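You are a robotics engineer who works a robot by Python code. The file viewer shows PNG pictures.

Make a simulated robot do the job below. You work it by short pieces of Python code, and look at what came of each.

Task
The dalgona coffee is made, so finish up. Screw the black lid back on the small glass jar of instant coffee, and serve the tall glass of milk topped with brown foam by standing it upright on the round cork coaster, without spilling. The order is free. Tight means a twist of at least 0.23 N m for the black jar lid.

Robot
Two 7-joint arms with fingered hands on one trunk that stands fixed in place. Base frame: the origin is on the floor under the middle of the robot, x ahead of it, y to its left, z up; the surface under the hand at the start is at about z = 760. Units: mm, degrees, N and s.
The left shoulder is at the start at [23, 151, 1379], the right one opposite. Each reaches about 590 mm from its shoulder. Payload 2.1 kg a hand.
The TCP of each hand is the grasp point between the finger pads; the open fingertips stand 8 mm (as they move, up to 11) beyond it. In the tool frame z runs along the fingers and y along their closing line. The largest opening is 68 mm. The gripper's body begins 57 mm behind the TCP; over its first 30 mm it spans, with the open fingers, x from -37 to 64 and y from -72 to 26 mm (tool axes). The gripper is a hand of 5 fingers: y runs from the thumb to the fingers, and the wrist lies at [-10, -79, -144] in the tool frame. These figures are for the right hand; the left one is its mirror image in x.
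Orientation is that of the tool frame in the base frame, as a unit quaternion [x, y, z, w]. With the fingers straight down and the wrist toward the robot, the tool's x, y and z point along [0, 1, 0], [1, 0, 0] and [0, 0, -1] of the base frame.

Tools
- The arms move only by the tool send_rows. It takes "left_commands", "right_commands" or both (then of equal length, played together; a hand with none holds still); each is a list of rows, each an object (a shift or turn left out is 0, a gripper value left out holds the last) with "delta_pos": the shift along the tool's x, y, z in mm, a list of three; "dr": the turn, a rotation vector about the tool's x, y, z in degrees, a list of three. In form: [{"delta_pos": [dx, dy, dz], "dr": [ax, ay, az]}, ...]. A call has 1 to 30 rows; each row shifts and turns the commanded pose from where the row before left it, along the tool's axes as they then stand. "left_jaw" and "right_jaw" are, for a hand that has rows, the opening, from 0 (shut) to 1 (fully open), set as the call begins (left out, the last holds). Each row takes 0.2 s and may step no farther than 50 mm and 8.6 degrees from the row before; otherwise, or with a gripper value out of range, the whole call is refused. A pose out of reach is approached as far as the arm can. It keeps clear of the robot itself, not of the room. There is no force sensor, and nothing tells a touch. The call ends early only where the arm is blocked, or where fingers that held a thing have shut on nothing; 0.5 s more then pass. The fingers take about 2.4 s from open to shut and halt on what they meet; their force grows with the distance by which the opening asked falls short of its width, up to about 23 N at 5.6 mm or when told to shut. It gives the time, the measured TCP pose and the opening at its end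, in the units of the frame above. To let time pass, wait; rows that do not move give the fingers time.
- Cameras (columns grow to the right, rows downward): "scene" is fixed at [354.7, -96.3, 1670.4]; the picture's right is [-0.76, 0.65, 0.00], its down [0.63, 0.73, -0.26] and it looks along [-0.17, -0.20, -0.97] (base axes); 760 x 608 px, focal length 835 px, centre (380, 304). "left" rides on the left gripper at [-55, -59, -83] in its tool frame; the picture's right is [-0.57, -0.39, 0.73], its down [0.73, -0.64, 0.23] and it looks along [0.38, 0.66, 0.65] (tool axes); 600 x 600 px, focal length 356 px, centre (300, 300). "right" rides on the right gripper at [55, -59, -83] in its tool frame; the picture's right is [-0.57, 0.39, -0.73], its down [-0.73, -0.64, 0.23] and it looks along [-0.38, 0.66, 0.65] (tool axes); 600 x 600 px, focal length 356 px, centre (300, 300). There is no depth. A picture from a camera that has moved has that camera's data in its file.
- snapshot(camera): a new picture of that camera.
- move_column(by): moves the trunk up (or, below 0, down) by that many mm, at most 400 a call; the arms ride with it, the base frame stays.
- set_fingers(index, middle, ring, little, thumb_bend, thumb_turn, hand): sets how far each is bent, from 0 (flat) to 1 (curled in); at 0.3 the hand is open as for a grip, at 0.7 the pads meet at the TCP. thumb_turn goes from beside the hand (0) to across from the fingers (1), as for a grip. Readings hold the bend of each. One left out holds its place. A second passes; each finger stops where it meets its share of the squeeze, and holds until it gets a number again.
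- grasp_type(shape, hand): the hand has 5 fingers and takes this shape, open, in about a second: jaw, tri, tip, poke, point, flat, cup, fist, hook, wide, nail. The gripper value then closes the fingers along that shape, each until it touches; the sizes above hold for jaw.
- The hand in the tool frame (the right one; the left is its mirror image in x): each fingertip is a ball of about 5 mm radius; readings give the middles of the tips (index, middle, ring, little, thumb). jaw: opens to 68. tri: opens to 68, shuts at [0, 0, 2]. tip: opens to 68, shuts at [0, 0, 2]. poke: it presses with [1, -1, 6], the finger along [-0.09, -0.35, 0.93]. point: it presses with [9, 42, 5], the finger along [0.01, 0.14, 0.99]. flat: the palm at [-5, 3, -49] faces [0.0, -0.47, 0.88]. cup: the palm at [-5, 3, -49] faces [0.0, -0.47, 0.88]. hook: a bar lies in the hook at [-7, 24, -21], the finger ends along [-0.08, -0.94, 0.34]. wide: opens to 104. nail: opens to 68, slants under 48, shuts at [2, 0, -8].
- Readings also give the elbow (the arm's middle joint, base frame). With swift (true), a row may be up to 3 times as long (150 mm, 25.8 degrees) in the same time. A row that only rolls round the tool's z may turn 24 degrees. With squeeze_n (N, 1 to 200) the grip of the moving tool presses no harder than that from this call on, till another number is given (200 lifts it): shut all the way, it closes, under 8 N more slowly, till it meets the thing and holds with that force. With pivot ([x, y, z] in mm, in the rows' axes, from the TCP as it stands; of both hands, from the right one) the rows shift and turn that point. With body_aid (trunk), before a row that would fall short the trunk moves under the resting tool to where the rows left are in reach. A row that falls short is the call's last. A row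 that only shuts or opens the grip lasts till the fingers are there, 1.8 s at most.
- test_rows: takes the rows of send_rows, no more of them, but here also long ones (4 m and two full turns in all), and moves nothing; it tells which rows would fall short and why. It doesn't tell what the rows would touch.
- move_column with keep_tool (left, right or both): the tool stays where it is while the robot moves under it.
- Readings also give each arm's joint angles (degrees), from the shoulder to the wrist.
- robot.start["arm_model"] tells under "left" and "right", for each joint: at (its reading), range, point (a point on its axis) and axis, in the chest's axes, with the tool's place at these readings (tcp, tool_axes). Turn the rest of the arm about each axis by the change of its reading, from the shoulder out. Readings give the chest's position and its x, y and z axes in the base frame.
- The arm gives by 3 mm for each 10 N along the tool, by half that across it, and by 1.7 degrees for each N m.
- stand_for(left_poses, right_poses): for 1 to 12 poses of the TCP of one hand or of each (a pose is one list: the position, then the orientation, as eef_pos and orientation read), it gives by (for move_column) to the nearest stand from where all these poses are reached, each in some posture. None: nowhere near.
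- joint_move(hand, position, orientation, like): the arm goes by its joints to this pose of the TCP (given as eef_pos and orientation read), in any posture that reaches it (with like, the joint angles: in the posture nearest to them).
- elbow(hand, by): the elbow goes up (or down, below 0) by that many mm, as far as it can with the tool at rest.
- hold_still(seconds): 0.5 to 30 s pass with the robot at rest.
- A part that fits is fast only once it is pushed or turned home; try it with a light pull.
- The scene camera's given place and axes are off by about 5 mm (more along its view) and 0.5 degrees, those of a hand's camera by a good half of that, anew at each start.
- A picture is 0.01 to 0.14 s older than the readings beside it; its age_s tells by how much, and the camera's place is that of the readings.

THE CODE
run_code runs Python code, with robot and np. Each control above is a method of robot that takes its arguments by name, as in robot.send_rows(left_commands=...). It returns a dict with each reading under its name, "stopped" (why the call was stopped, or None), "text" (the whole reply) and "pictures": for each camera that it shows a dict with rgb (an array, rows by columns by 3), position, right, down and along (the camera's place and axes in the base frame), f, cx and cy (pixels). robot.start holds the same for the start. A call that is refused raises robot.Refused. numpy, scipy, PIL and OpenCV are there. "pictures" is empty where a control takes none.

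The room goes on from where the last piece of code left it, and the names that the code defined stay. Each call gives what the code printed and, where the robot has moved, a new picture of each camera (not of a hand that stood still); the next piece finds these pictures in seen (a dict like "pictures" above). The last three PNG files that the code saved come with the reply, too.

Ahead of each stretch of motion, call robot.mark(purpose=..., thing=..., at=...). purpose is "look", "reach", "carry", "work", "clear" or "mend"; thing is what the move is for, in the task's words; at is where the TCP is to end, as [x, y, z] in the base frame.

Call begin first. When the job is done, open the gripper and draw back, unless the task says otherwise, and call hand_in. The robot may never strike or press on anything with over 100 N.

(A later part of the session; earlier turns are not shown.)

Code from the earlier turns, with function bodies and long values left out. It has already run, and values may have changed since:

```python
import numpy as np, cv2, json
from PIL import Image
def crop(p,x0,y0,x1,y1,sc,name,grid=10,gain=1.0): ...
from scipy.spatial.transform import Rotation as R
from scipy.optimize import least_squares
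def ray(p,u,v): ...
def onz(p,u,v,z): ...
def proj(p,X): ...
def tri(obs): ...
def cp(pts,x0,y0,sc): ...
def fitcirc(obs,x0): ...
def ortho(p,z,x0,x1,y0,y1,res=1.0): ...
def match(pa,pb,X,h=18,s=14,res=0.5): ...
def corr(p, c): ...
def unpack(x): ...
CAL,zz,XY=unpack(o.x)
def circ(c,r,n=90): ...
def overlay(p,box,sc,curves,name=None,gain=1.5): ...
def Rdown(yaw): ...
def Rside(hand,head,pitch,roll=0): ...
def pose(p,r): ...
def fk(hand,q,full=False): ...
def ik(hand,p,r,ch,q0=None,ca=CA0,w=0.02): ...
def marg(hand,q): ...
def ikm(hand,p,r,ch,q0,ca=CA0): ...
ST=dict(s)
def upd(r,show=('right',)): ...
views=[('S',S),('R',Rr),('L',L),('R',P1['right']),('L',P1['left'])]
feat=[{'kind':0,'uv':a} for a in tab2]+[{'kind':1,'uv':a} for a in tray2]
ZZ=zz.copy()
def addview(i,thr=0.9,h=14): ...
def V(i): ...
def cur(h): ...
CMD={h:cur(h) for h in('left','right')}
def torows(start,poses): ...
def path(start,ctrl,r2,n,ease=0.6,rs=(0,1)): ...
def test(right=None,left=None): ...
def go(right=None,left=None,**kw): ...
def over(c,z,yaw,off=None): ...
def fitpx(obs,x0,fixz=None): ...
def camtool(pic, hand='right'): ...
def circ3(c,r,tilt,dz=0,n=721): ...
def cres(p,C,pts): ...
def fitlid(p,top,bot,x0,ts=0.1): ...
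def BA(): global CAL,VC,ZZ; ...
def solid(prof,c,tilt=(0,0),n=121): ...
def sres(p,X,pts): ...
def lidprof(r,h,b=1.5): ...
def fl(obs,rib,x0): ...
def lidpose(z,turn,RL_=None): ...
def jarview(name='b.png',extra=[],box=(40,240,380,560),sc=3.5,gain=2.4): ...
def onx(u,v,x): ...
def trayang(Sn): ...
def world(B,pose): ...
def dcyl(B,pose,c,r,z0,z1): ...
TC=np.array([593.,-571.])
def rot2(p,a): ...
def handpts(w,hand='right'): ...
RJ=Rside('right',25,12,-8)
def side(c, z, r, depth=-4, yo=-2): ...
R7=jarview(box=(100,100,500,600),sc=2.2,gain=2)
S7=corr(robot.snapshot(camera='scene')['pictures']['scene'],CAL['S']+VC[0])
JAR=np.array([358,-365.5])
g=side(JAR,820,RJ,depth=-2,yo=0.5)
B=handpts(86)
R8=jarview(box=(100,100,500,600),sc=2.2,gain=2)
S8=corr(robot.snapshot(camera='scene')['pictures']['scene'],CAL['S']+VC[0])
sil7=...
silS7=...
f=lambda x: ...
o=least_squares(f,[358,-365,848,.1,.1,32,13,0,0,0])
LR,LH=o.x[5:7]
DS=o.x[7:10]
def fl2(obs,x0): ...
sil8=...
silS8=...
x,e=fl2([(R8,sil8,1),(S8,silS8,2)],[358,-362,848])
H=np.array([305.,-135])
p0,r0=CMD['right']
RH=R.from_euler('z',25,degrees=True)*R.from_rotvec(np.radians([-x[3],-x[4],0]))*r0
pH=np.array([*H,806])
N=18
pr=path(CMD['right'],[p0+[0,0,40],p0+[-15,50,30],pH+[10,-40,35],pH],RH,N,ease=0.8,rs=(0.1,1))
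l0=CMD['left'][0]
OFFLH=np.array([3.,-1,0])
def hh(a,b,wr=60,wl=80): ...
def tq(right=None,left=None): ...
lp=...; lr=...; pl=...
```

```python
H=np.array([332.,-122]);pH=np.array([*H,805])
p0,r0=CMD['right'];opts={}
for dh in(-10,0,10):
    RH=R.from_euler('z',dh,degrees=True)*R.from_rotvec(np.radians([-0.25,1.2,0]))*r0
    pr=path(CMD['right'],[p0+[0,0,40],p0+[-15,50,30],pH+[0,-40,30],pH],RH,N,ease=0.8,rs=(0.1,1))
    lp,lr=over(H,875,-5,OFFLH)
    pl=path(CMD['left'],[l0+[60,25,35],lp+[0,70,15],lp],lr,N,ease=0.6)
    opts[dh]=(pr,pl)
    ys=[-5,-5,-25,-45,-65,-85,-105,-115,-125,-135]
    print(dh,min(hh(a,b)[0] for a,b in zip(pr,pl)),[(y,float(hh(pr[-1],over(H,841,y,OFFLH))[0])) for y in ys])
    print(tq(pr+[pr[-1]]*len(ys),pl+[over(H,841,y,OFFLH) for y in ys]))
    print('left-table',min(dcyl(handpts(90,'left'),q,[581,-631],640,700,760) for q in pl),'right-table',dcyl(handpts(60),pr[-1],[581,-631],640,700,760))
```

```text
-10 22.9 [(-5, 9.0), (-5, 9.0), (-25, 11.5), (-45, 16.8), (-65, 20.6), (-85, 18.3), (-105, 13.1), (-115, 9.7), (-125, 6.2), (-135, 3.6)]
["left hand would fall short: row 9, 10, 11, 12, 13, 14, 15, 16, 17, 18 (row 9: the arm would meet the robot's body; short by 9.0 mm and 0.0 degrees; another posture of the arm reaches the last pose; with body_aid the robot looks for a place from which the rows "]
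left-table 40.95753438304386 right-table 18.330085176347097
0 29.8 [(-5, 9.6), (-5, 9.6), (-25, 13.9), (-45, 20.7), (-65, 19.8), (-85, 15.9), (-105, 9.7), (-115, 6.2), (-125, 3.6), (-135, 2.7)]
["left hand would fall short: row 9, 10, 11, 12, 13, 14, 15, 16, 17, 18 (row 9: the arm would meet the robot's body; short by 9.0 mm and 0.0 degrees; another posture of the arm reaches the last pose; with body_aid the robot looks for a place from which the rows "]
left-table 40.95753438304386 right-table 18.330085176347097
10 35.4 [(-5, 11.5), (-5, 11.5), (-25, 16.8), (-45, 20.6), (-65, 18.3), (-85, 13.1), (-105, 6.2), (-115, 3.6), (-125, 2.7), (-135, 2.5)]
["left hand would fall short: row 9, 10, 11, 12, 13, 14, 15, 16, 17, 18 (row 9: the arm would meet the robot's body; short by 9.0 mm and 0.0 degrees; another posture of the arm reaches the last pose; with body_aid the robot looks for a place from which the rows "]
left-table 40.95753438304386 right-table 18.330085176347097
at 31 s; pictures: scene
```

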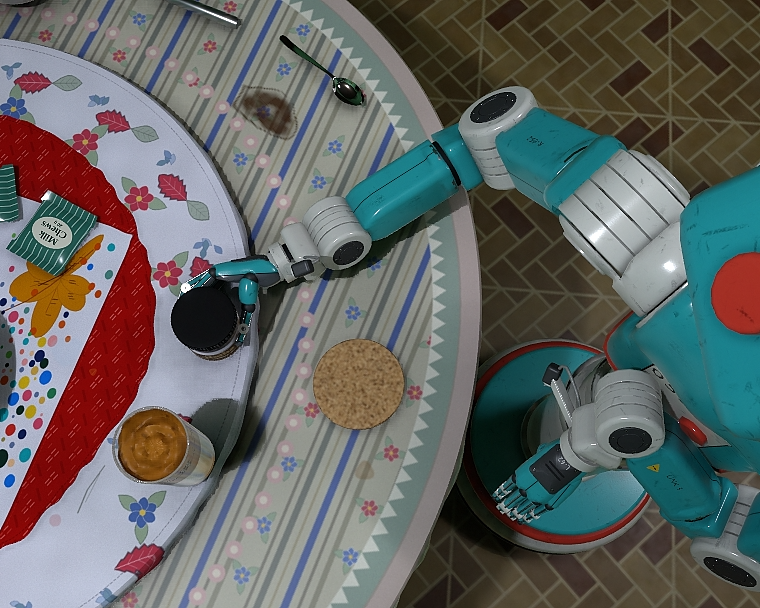

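```python
RH=R.from_euler('z',-5,degrees=True)*R.from_rotvec(np.radians([-0.25,1.2,0]))*r0
pr=path(CMD['right'],[p0+[0,0,40],p0+[-15,50,25],pH+[0,-60,5],pH],RH,N,ease=0.8,rs=(0.1,1))
lp,lr=over(H,872,-20,OFFLH)
pl=path(CMD['left'],[l0+[60,25,35],lp+[0,90,10],lp],lr,N,ease=0.6,rs=(0,0.6))
cl=[round(dcyl(handpts(80,'left'),b,a[0][:2],33,a[0][2]-32,a[0][2]+41)) for a,b in zip(pr,pl)];print(cl,min(hh(a,b)[0] for a,b in zip(pr,pl)))
print([(round(np.hypot(*(a[0][:2]-TC))),round(a[0][2]-32)) for a in pr],min(dcyl(handpts(60),a,TC,356,700,788) for a in pr))
t=tq(pr,pl);print(t)
if t==['every row is in reach'] and min(cl)>12:
    robot.mark(purpose='carry',thing='small glass jar of instant coffee',at=pH.tolist())
    upd(robot.grasp_type(shape='wide',hand='left'),('left',))
    r=go(pr,pl,left_jaw=0.77);print(ST['right_fingertips'],ST['left_fingertips'])
```

```text
[300, 299, 296, 291, 281, 266, 246, 221, 191, 158, 123, 89, 58, 35, 24, 22, 23, 25] 29.6
[(312, 791), (313, 795), (314, 800), (318, 805), (323, 808), (332, 810), (344, 810), (360, 808), (379, 804), (399, 799), (422, 793), (444, 788), (464, 783), (483, 779), (497, 776), (508, 774), (515, 773), (519, 773)] 8.013920607110094
['every row is in reach']
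left t 32.1 [204.3, -37.1, 785.9] yawY 0.0 z [-0.001, 0.004, -1.0] w 96.5 bend [0.11, 0.14, 0.12, 0.04, 0.0, 1.0] q [15.6, 4.1, -72.2, 131.2, -28.5, -115.2, 57.3] el [86.8, 145.2, 822.7]
right t 37.3 [331.0, -123.5, 803.2] yawY -67.7 z [0.912, 0.343, -0.224] w 57.8 bend [0.34, 0.4, 0.42, 0.44, 0.36, 0.99] q [-11.5, 22.3, -31.7, 119.9, 106.8, 54.4, -20.9] el [3.5, -222.0, 836.1]
left t 37.3 [330.7, -124.9, 873.4] yawY -20.0 z [0.003, -0.005, -1.0] w 78.2 bend [0.25, 0.25, 0.24, 0.21, 0.03, 0.98] q [63.7, -8.5, -64.5, 97.0, 21.0, -101.5, 55.7] el [229.7, 96.6, 930.6]
   err [-1.  -1.5 -1.8] [ 0.11 -0.2   0.51]
   err [-1.21  0.26  1.4 ] [-0.28 -0.2  -0.04]
[[2.2, 33.0, 3.0], [-8.1, 29.6, 3.3], [-18.1, 28.7, 0.5], [-28.2, 28.4, -7.9], [0.0, -33.7, 2.0]] [[-3.7, 44.2, -0.5], [5.6, 43.6, -0.2], [18.6, 45.5, -3.4], [28.8, 43.4, -17.2], [0.0, -44.4, -2.5]]
at 37 s; pictures: scene, right, left
```

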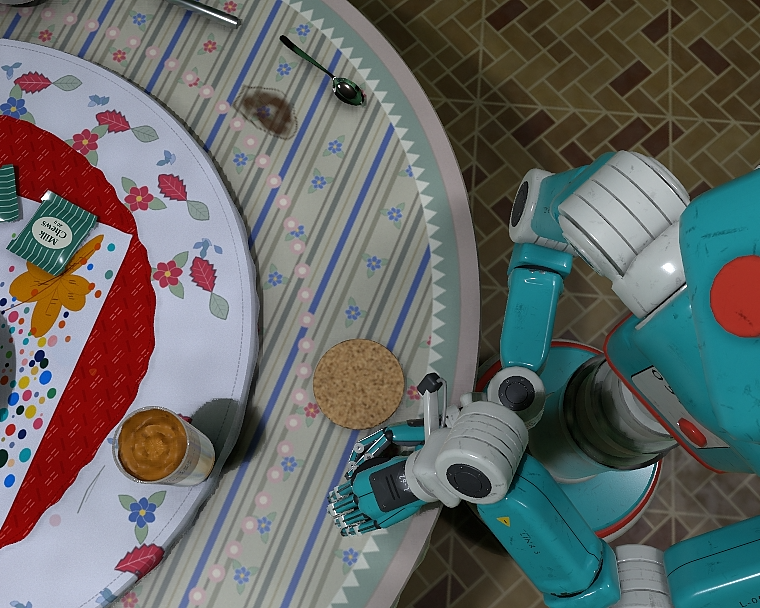

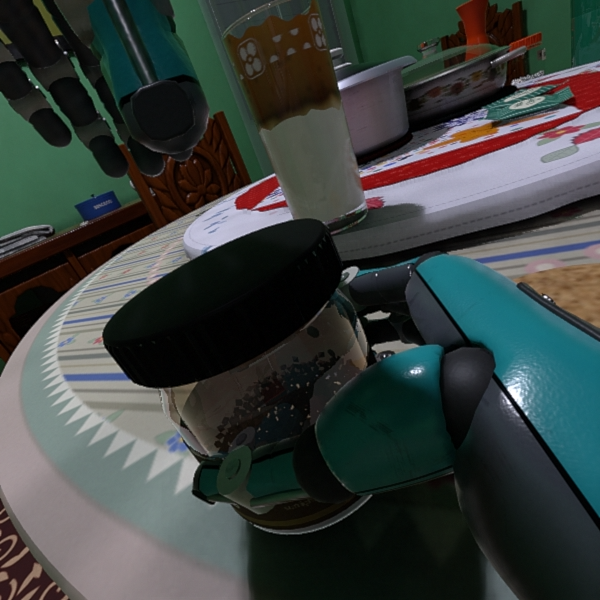

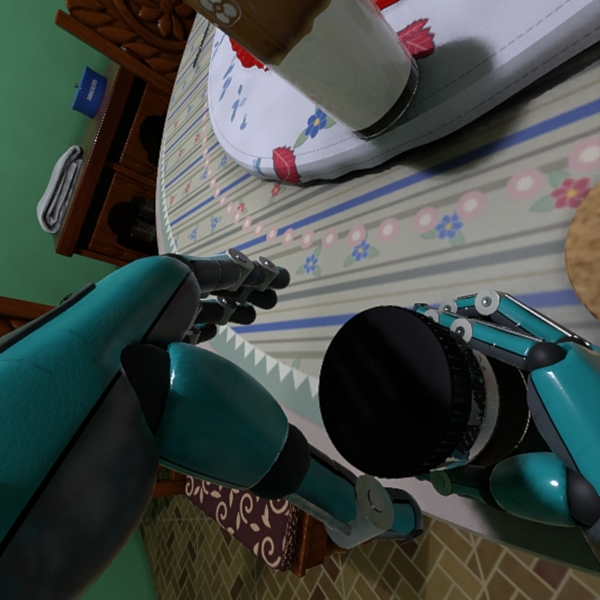

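```python
P9=dict(seen)
def addview(i,thr=0.9,h=14,kinds=(0,)):
    n,p=views[i];pc=corr(p,CAL[n]);Sc=V(0);k=0
    for t in feat:
        t['obs']=[o for o in t['obs'] if o[0]!=i]
        if t['kind'] not in kinds: continue
        X=onz(Sc,*t['uv'],ZZ[t['kind']]);q=proj(pc,X)[0]
        if 8<q[0]<592 and 8<q[1]<592 and (X-pc['position'])@pc['along']>0:
            mx,uv,d=match(Sc,pc,X,h=h,s=6,res=0.25)
            if mx>thr and np.abs(d).max()<5.7: t['obs'].append((i,*uv));k+=1
    print('view',i,'matches',k)
views.append(('L',P9['left']));addview(8,0.88);BA();print(VC[8])
R9=corr(P9['right'],CAL['R']);L9=corr(P9['left'],CAL['L'])
print(camtool(P9['right'])[0],camtool(P9['left'],'left')[0])
cv=[circ([*H,830],32,150),circ([*H,842],30.5,150)]
overlay(R9,(80,190,400,550),3,cv,'a.png',gain=2.3);overlay(L9,(300,280,560,540),4,cv,'b.png',gain=2.5);
```

```text
view 8 matches 10
{'S': array([-0.51,  3.91,  4.64,  0.03,  0.03, -0.44]), 'R': array([ 0.54, -0.94,  0.99,  0.04, -0.11,  0.37]), 'L': array([-0.22,  0.34, -2.74, -0.03,  0.12,  0.07])} [759.12 787.89] rms 0.3662810539862145
[-0.06 -0.08  0.01  0.02 -0.   -0.01]
[ 330.2  -123.13  803.27] [ 331.64 -124.33  873.38]
at 37 s; pictures: a.png, b.png
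```

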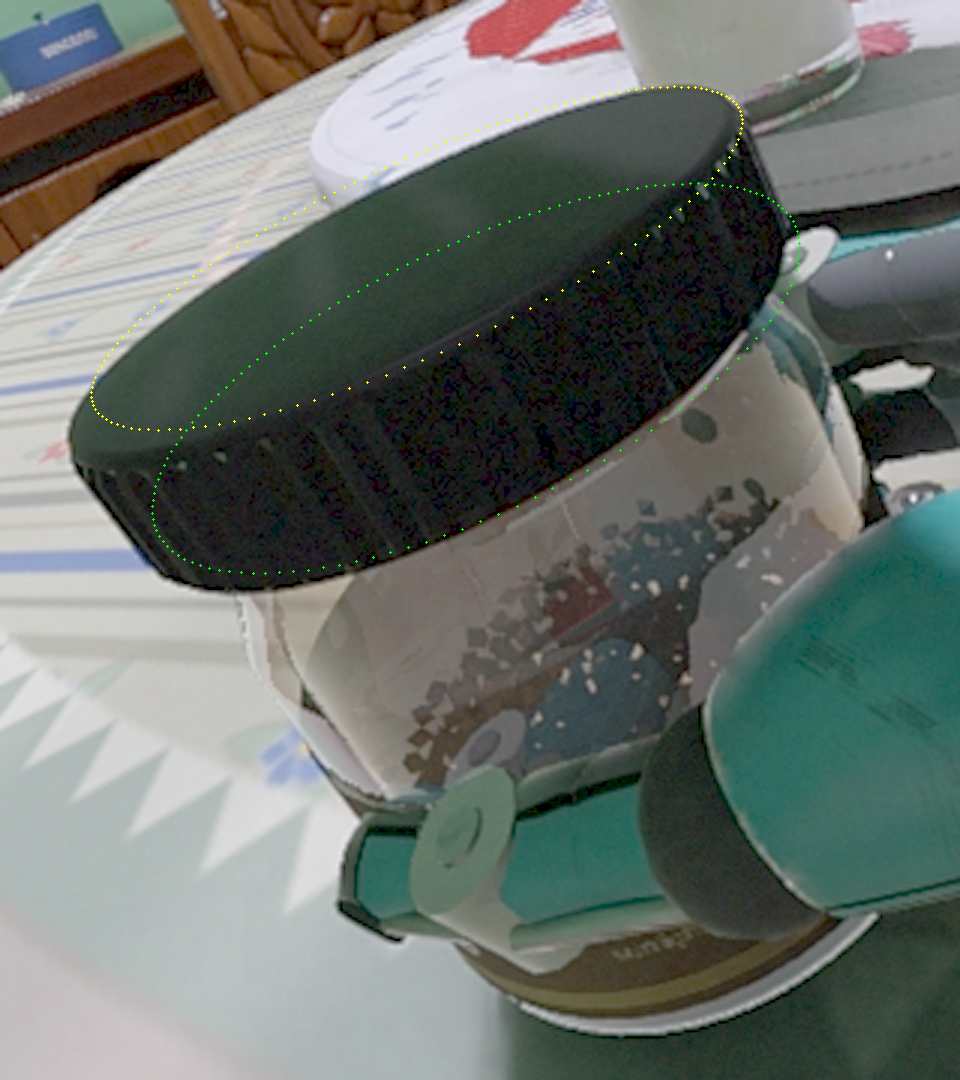

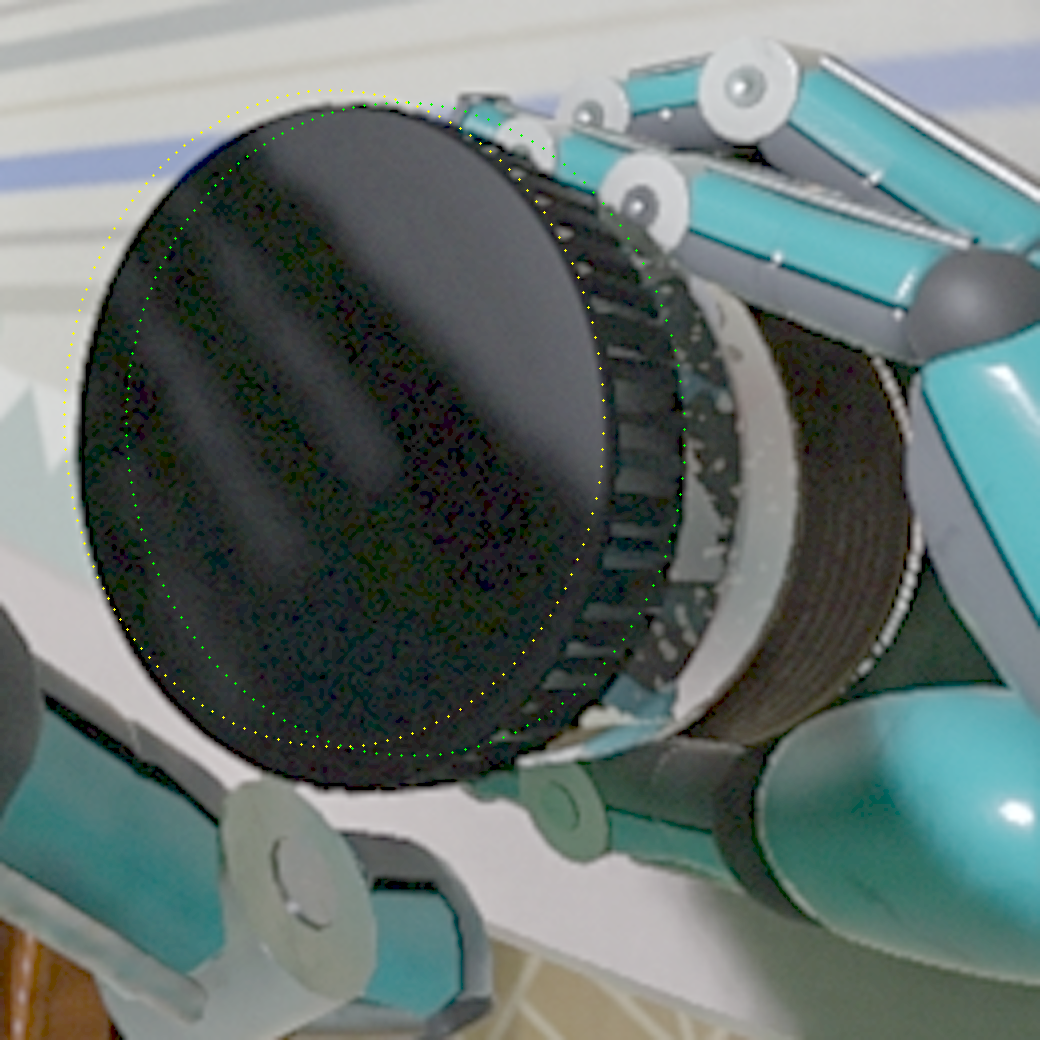

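```python
sil9=cp([(68,440),(110,365),(250,255),(400,178),(560,112),(690,87),(742,115),(765,175),(780,280),(720,360),(580,465),(430,545),(260,590),(170,578),(115,520)],80,190,3)
silL9=cp([(360,103),(230,145),(130,250),(79,440),(110,615),(220,750),(380,790),(540,750),(640,640),(686,450),(665,310)],300,280,4)
DS=np.zeros(3)
x,e=fl2([(R9,sil9,1),(L9,silL9,1)],[331,-121,830]);print(x,e)
LC=x[:3]+x[5:8];TILT=R.from_rotvec(np.radians([x[3],x[4],0]));print('lid bottom centre (left frame)',LC)
# right index knuckle seen by both cameras
print(tri([(R9,428,262),(L9,300+970/4,280+300/4)]))
p_,r_=camtool(P9['left'],'left');print('left tips in right camera',proj(R9,p_+r_.apply(ST['left_fingertips'])))
overlay(R9,(0,0,260,220),4,[p_+r_.apply(ST['left_fingertips'])],'a.png',gain=2.3);
```

```text
[ 331.11 -120.25  829.97   -1.      2.7    -0.58    0.12   -1.31] 0.69
lid bottom centre (left frame) [ 330.53 -120.13  828.66]
(array([ 291.24, -156.14,  827.65]), [[4.3, 0.1], [-3.8, 0.0]])
left tips in right camera [[179.67 147.65]
 [154.75 158.46]
 [113.58 163.55]
 [ 56.03 131.4 ]
 [164.75  97.98]]
at 37 s; pictures: a.png
```

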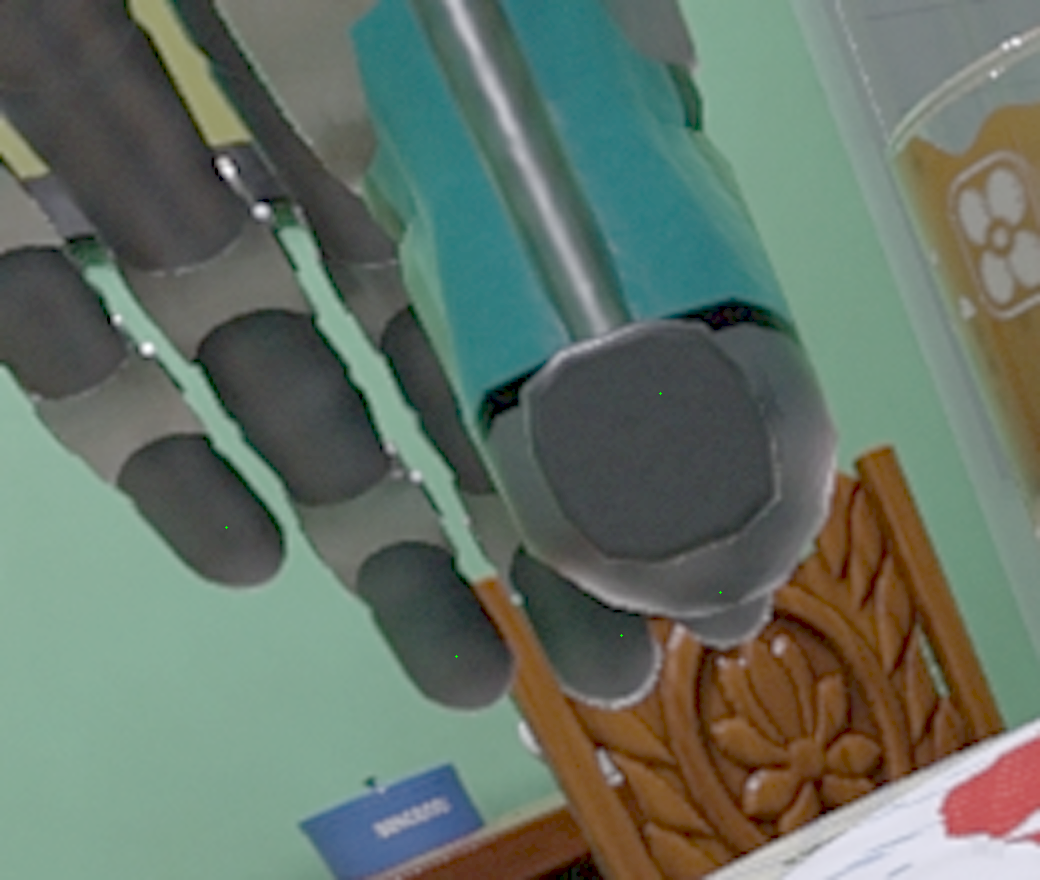

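```python
CMD['left']=(CMD['left'][0]+[-0.6,0.4,1.1],CMD['left'][1])
LC=np.array([330.8,-120.2,829.5]);TILT=R.from_rotvec(np.radians([-1,2.7,0]))
OFFLH=np.array([3.,-2,9])
def lp_(yaw,dz=0):
    r=TILT*Rdown(yaw);return LC+TILT.apply([0,0,dz])-r.apply(OFFLH),r
best=None
for y0 in(5,0,-5,-10):
    a=lp_(y0);pl=path(CMD['left'],[a[0]+[0,0,15],a[0]],a[1],6,rs=(0.2,1))
    t=tq(left=pl+[lp_(y,-1) for y in np.linspace(y0,-120,16)]+[lp_(y0,0)]);print(y0,t)
    if best is None and t==['every row is in reach']: best=(y0,pl)
print([(y,hh(cur('right'),lp_(y,-2),wl=76)[0]) for y in(5,0,-10,-100,-110,-120)])
Y0,pl=best
robot.mark(purpose='reach',thing='black lid',at=pl[-1][0].tolist())
r=go(left=pl)
if not r['stopped']:
    r=go(left=[CMD['left']],left_jaw=0,squeeze_n=14);print(ST['left_fingertips'],ST['right_fingertips'])
```

```text
5 ['every row is in reach']
0 ['every row is in reach']
-5 ['every row is in reach']
-10 ['every row is in reach']
[(5, np.float64(8.6)), (0, np.float64(8.3)), (-10, np.float64(8.8)), (-100, np.float64(8.7)), (-110, np.float64(5.9)), (-120, np.float64(3.5))]
left t 39.1 [334.8, -121.2, 838.3] yawY 4.8 z [-0.05, -0.019, -0.999] w 78.2 bend [0.25, 0.25, 0.24, 0.21, 0.03, 0.98] q [70.6, -11.4, -77.4, 85.4, 26.7, -103.8, 86.7] el [234.9, 87.3, 947.8]
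   err [ 1.32  1.66 -0.13] [-0.1   0.17 -0.13]
left t 40.8 [334.6, -121.3, 838.4] yawY 4.8 z [-0.05, -0.019, -0.999] w 58.6 bend [0.38, 0.38, 0.42, 0.44, 0.34, 0.97] q [70.6, -11.4, -77.3, 85.4, 26.7, -103.9, 86.6] el [234.9, 87.3, 947.8]
   err [ 1.12  1.56 -0.03] [-0.1   0.17 -0.13]
[[-3.3, 31.6, 2.8], [7.4, 32.4, 1.5], [18.6, 29.2, -0.1], [28.3, 27.9, -8.5], [-1.6, -36.7, 2.4]] [[4.6, 33.5, 2.7], [-7.6, 30.7, 3.1], [-18.1, 28.7, 0.5], [-28.2, 28.4, -7.9], [-0.7, -34.2, 2.4]]
at 41 s; pictures: scene, left
```

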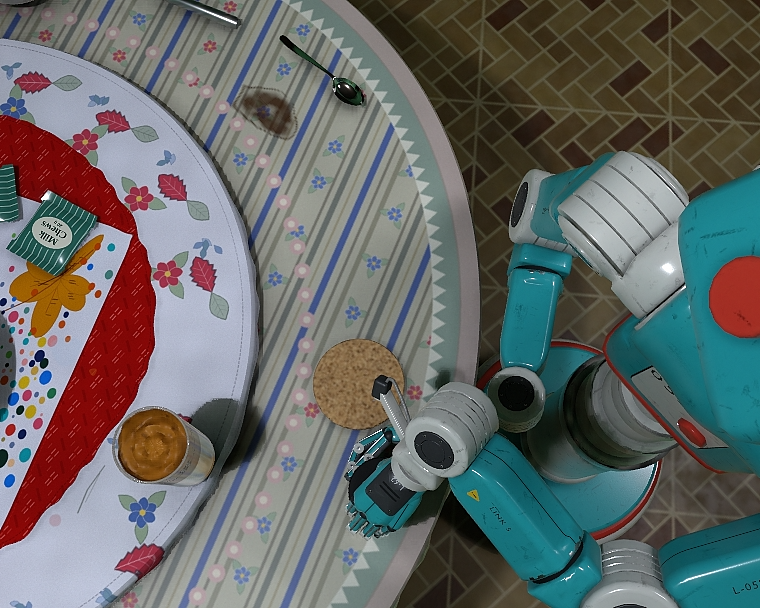

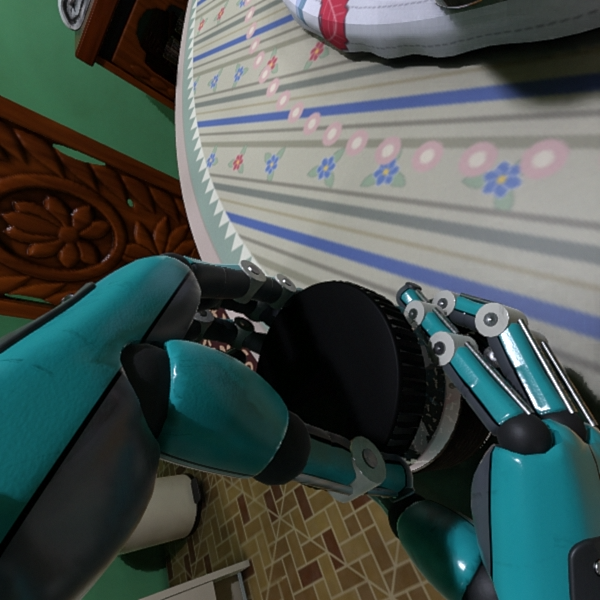

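```python
def snapR(): return robot.snapshot(camera='right')['pictures']['right']
def snapL(): return robot.snapshot(camera='left')['pictures']['left']
def pair(a,b,box,sc,name,gain=2.2):
    Image.fromarray(np.hstack([overlay(p,box,sc,[],gain=gain) for p in(a,b)])).save(name)
ra,la=snapR(),snapL()
CMD['left']=(CMD['left'][0]+[0.7,0.9,0],CMD['left'][1])
def stroke(y0,y1,d0,d1,n=16):
    u=np.r_[0.5,np.ones(n-2),0.5].cumsum();u/=u[-1]
    return [lp_(y0+(y1-y0)*t,d0+(d1-d0)*t) for t in u]
pl=stroke(5,-110,-0.8,-2)
robot.mark(purpose='work',thing='black lid',at=pl[-1][0].tolist())
r=go(left=pl);upd(r);print(ST['left_fingertips'],ST['right_fingertips'])
rb,lb=snapR(),snapL();pair(ra,rb,(60,160,420,560),2.2,'a.png');pair(la,lb,(230,250,560,540),2.4,'b.png')
```

```text
left t 44.5 [327.6, -120.6, 837.1] yawY -110.1 z [-0.048, -0.02, -0.999] w 61.7 bend [0.39, 0.39, 0.43, 0.45, 0.33, 0.99] q [79.1, -0.8, -77.4, 65.1, 99.5, -68.9, -51.4] el [256.6, 124.0, 976.1]
   err [-0.03  0.33  0.43] [-0.15  0.06 -0.17]
right t 44.5 [331.0, -123.6, 802.7] yawY -68.1 z [0.913, 0.335, -0.232] w 56.8 bend [0.34, 0.41, 0.42, 0.44, 0.37, 0.99] q [-11.5, 22.0, -31.7, 120.2, 107.0, 54.9, -21.8] el [2.5, -221.1, 835.7]
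[[-4.1, 30.9, 2.7], [7.1, 31.5, 1.4], [18.3, 28.0, 0.0], [27.6, 27.2, -7.7], [-0.5, -38.1, 2.3]] [[3.0, 33.7, 2.7], [-8.1, 28.5, 2.3], [-18.3, 29.3, 1.0], [-28.2, 28.4, -7.9], [-0.7, -34.2, 2.4]]
at 44 s; pictures: scene, left, a.png, b.png
```

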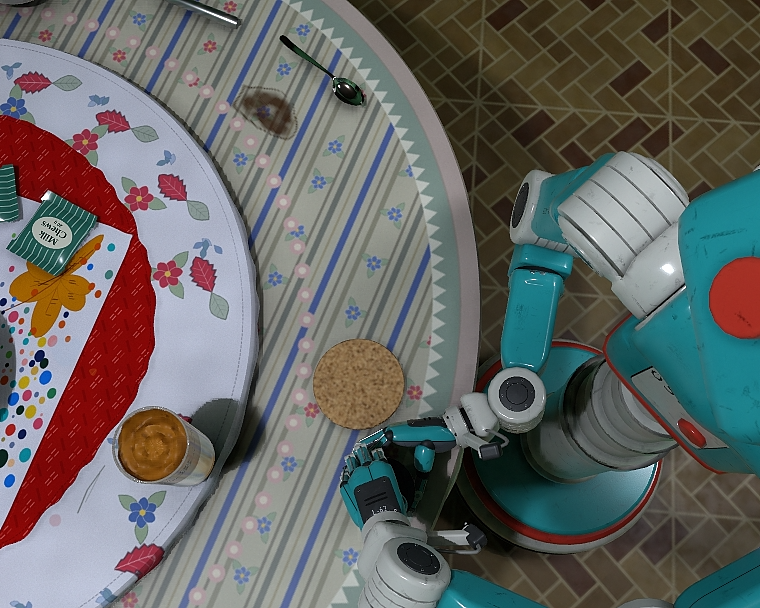

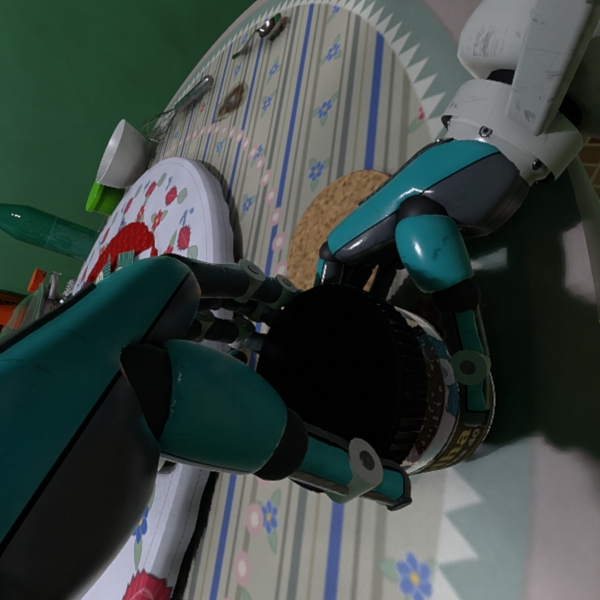

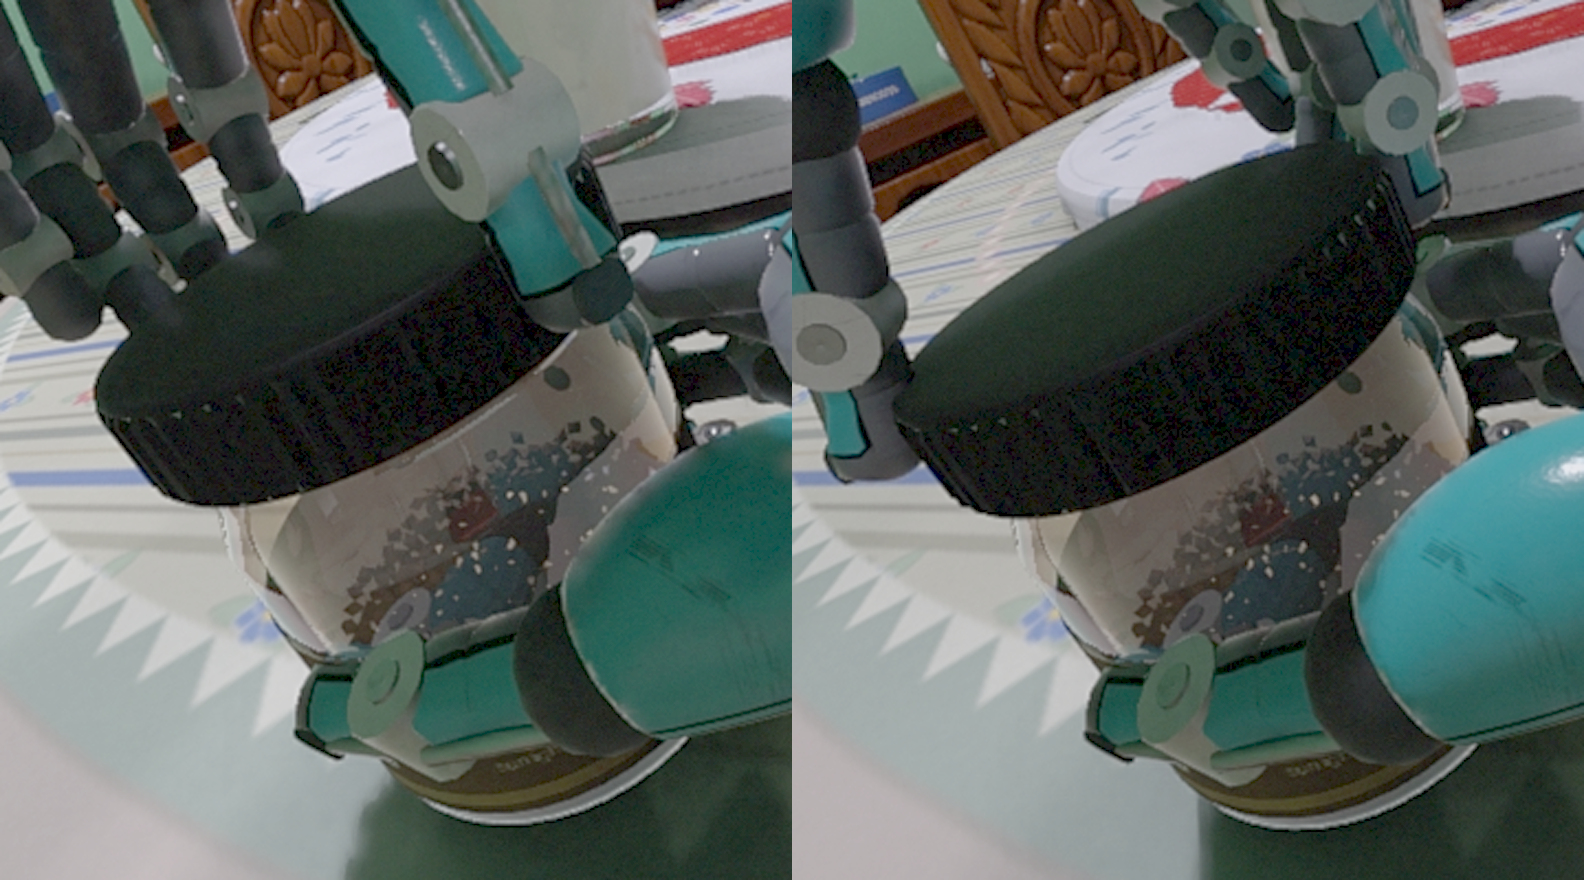

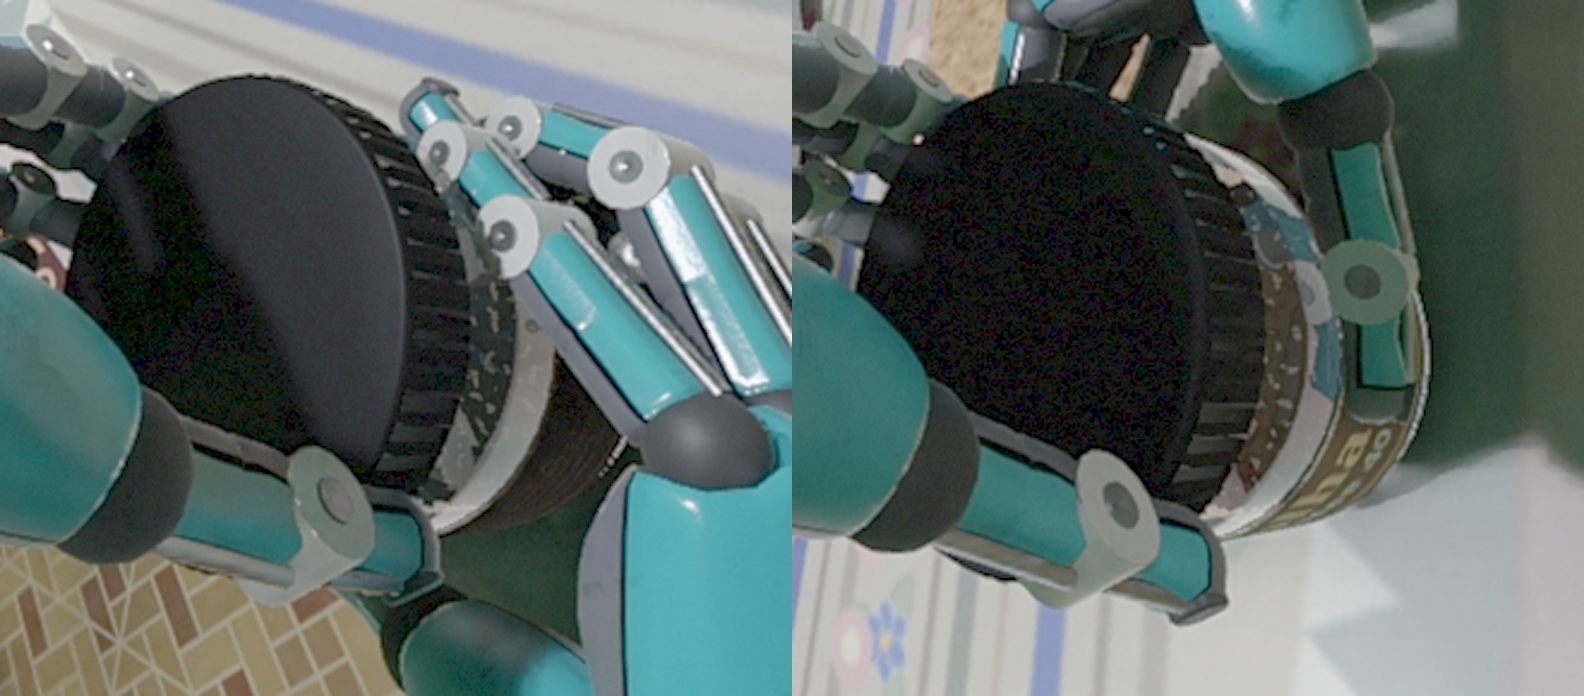

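```python
robot.mark(purpose='work',thing='black lid',at=lp_(-110,-3)[0].tolist())
r=go(left=[CMD['left']],left_jaw=0.76)
back=stroke(-110,5,-1.5,-1.5,15)
r=go(left=back)
if not r['stopped']:
    r=go(left=[CMD['left']],left_jaw=0,squeeze_n=14)
    ra,la=snapR(),snapL()
    if 55<ST['left_gripper_width']<66:
        r=go(left=stroke(5,-110,-1.8,-3));upd(r);print(ST['left_fingertips'],ST['right_fingertips'])
rb,lb=snapR(),snapL();pair(ra,rb,(60,160,420,560),2.2,'a.png');pair(la,lb,(230,250,560,540),2.4,'b.png')
```

```text
left t 45.8 [327.6, -120.5, 836.6] yawY -110.1 z [-0.048, -0.02, -0.999] w 77.8 bend [0.26, 0.25, 0.25, 0.22, 0.06, 1.0] q [79.0, -0.8, -77.5, 65.1, 99.4, -68.8, -51.4] el [256.6, 124.0, 976.1]
   err [-0.03  0.43 -0.07] [-0.15  0.06 -0.17]
left t 49.3 [333.2, -122.7, 836.0] yawY 5.2 z [-0.044, -0.019, -0.999] w 75.6 bend [0.26, 0.25, 0.25, 0.2, 0.07, 0.97] q [80.7, -10.3, -87.5, 85.3, 39.3, -98.1, 96.5] el [248.8, 90.0, 980.1]
   err [-0.21  0.18 -0.93] [-0.08 -0.15  0.19]
left t 51.0 [332.3, -124.5, 837.8] yawY 5.2 z [-0.047, -0.022, -0.999] w 61.2 bend [0.34, 0.36, 0.4, 0.4, 0.34, 0.98] q [80.8, -10.4, -87.4, 85.4, 39.4, -98.1, 96.4] el [248.8, 90.0, 980.1]
   err [-1.11 -1.62  0.87] [-0.25  0.01  0.2 ]
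left t 54.6 [328.0, -122.4, 835.9] yawY -110.0 z [-0.049, -0.022, -0.999] w 60.9 bend [0.34, 0.37, 0.4, 0.4, 0.34, 0.98] q [80.4, -0.6, -79.9, 64.8, 101.9, -67.2, -51.7] el [257.8, 121.8, 980.9]
   err [ 0.42 -1.45  0.23] [-0.26  0.08 -0.05]
right t 54.6 [330.5, -123.0, 803.2] yawY -68.1 z [0.913, 0.335, -0.232] w 57.0 bend [0.36, 0.4, 0.41, 0.44, 0.37, 0.99] q [-11.5, 22.0, -31.7, 120.0, 106.9, 54.8, -21.6] el [-0.7, -221.0, 832.9]
[[-4.2, 34.1, 3.3], [7.2, 33.2, 3.2], [18.8, 30.5, 1.0], [27.8, 31.5, -8.6], [-0.8, -35.8, 2.5]] [[4.3, 33.1, 3.5], [-7.7, 30.1, 2.6], [-18.9, 28.9, 1.0], [-28.2, 28.4, -7.9], [-0.7, -33.3, 2.6]]
at 55 s; pictures: scene, a.png, b.png
```

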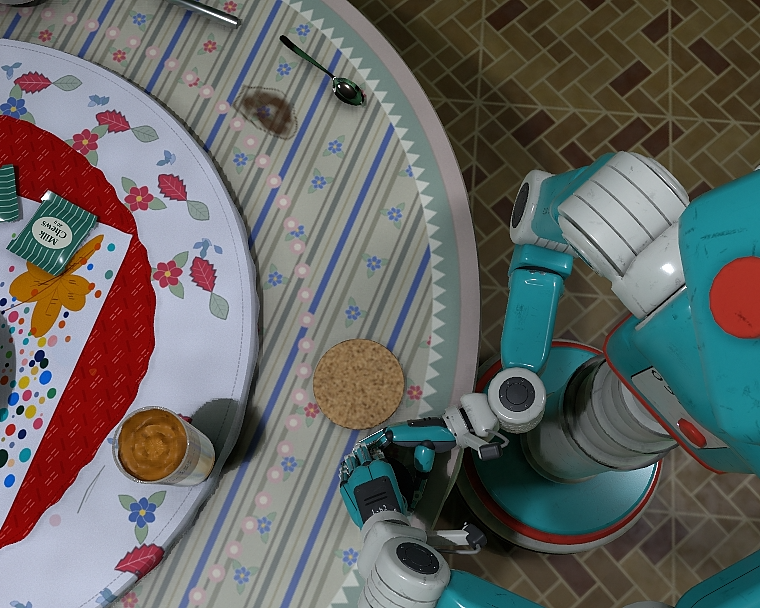

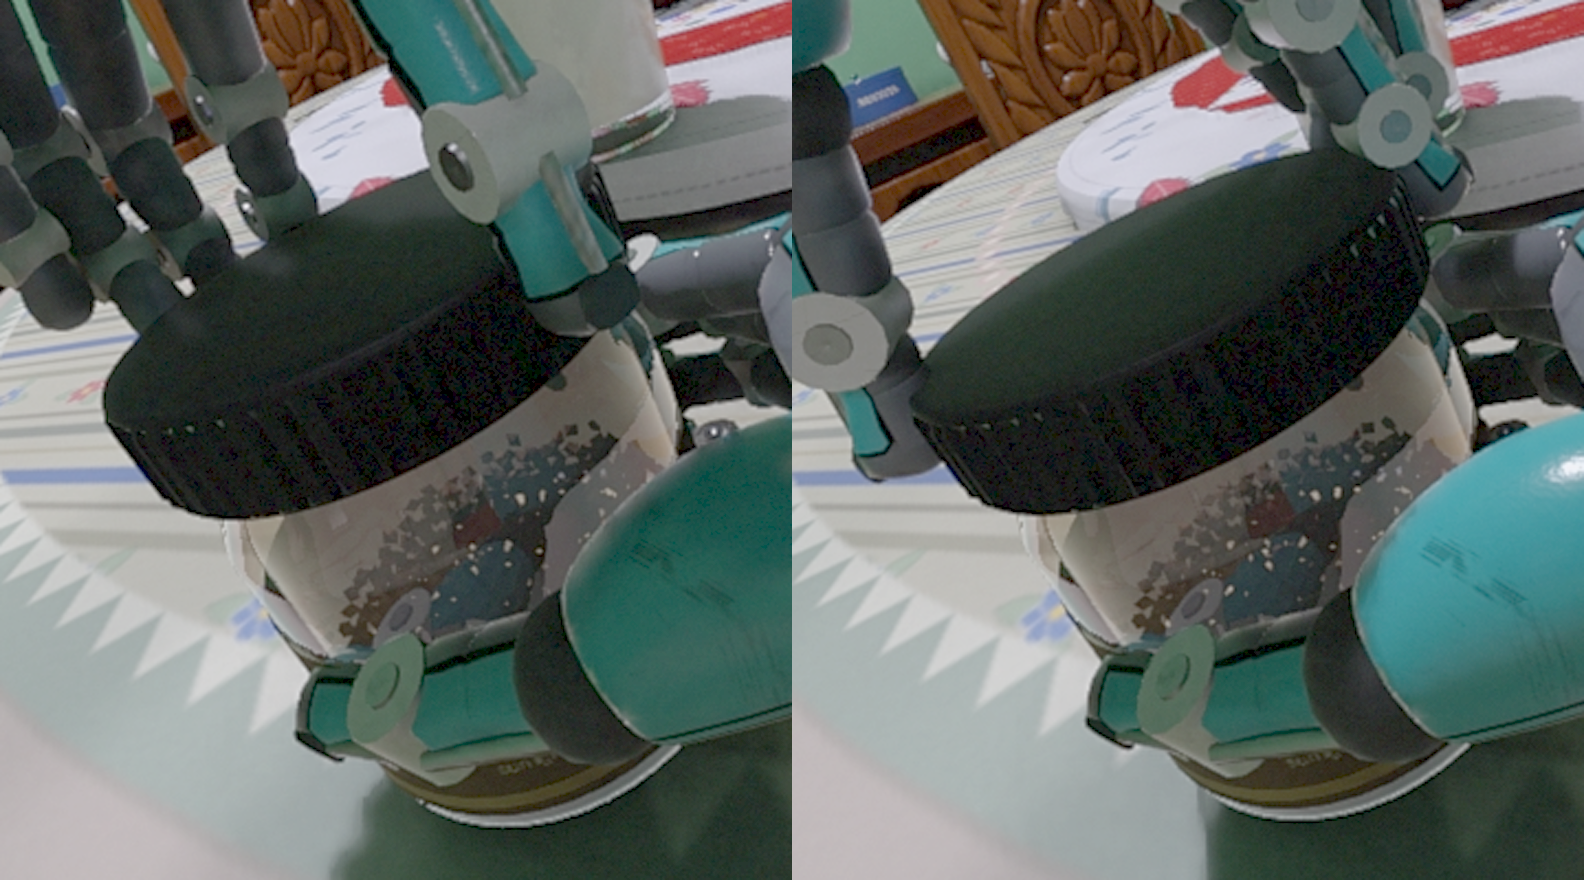

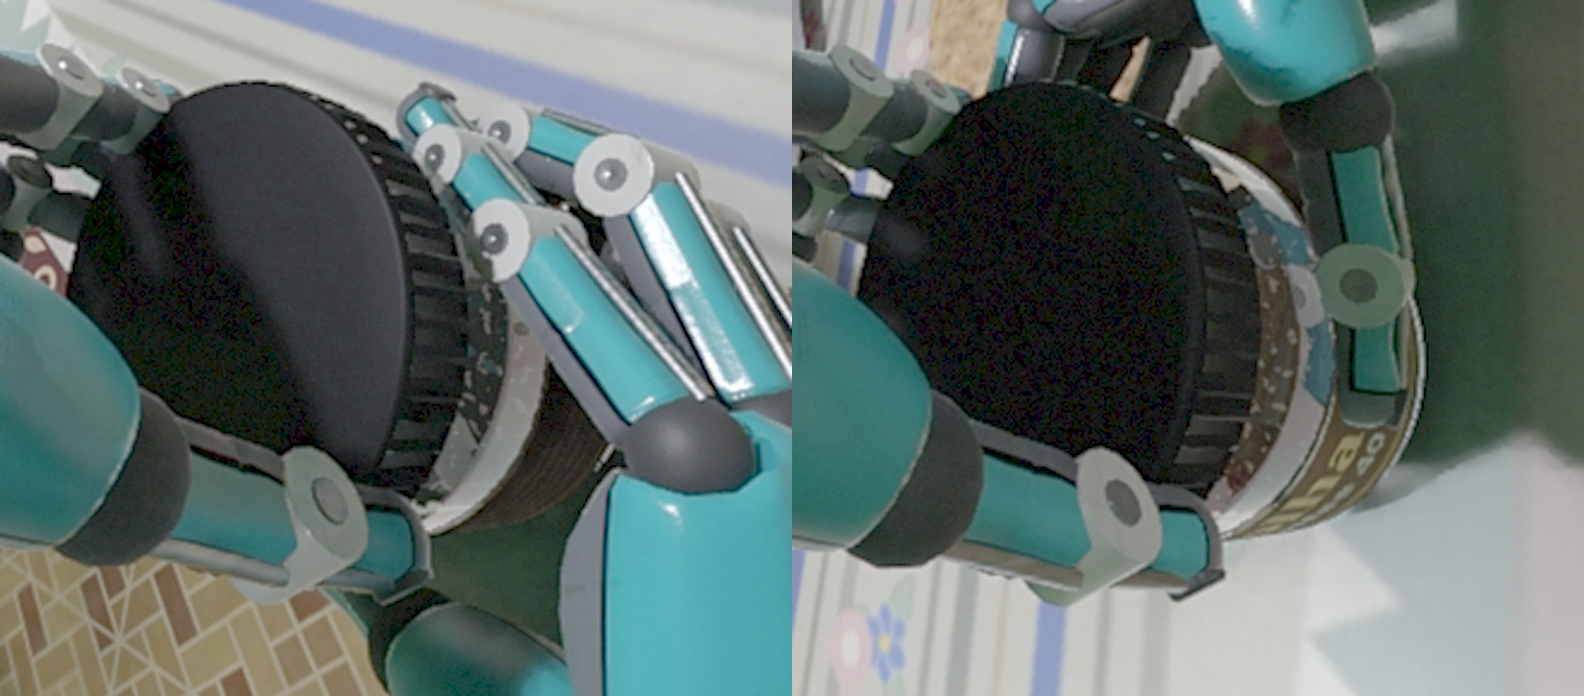

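```python
robot.mark(purpose='work',thing='black lid',at=lp_(-55,-3.5)[0].tolist())
r=go(left=[CMD['left']],left_jaw=0.76)
r=go(left=stroke(-110,5,-2.8,-2.8,15))
if not r['stopped']:
    r=go(right=[CMD['right']],left=[CMD['left']],left_jaw=0,right_jaw=0,squeeze_n=19)
    ra,la=snapR(),snapL()
    if 55<ST['left_gripper_width']<66 and 52<ST['right_gripper_width']<64:
        r=go(left=stroke(5,-55,-3,-3.6,9));upd(r);print(ST['left_fingertips'],ST['right_fingertips'])
rb,lb=snapR(),snapL();pair(ra,rb,(60,160,420,560),2.2,'a.png');pair(la,lb,(230,250,560,540),2.4,'b.png')
```

```text
left t 55.9 [328.2, -120.9, 834.9] yawY -110.0 z [-0.048, -0.02, -0.999] w 77.5 bend [0.25, 0.26, 0.25, 0.22, 0.08, 0.97] q [80.3, -0.6, -80.0, 64.8, 101.8, -67.1, -51.7] el [256.3, 121.8, 980.2]
   err [ 0.62  0.05 -0.77] [-0.14  0.06 -0.05]
left t 59.3 [333.6, -122.5, 835.3] yawY 4.8 z [-0.049, -0.023, -0.999] w 78.8 bend [0.25, 0.26, 0.24, 0.27, 0.06, 0.98] q [82.7, -10.0, -90.0, 85.3, 41.9, -95.7, 98.1] el [252.5, 88.3, 986.6]
   err [ 0.26  0.41 -0.34] [-0.34  0.08 -0.21]
right t 61.0 [330.8, -122.8, 803.4] yawY -67.9 z [0.912, 0.337, -0.232] w 58.0 bend [0.34, 0.4, 0.41, 0.44, 0.36, 0.98] q [-11.4, 22.0, -31.7, 119.9, 107.1, 54.7, -21.6] el [1.4, -220.6, 835.8]
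left t 61.0 [333.2, -123.3, 835.1] yawY 4.5 z [-0.051, -0.023, -0.998] w 59.3 bend [0.37, 0.37, 0.41, 0.44, 0.34, 0.98] q [82.6, -9.9, -90.0, 85.6, 41.8, -95.6, 98.1] el [252.5, 88.3, 986.6]
   err [-1.2 -0.8 -1.6] [-0.08  0.24  0.23]
   err [-0.14 -0.39 -0.54] [-0.36  0.24 -0.45]
left t 63.3 [331.7, -122.8, 835.8] yawY -54.2 z [-0.04, -0.019, -0.999] w 58.5 bend [0.36, 0.37, 0.42, 0.44, 0.34, 0.96] q [85.3, 6.7, -91.6, 93.7, 57.5, -56.8, 40.7] el [263.1, 152.9, 990.6]
   err [1.95 0.66 0.79] [-0.07 -0.39  0.79]
right t 63.3 [329.4, -125.4, 803.1] yawY -69.0 z [0.919, 0.319, -0.231] w 58.3 bend [0.34, 0.39, 0.41, 0.44, 0.36, 0.98] q [-11.6, 21.3, -31.7, 120.0, 106.3, 55.7, -21.7] el [-0.2, -218.1, 833.6]
[[-3.5, 32.5, 2.8], [9.3, 33.1, 2.2], [19.6, 28.6, 0.0], [28.0, 28.4, -8.3], [-5.3, -33.5, 2.2]] [[3.1, 34.1, 2.4], [-7.9, 31.8, 3.1], [-18.2, 29.5, -0.7], [-28.2, 28.4, -7.9], [1.0, -33.5, 1.6]]
at 63 s; pictures: scene, left, a.png, b.png
```

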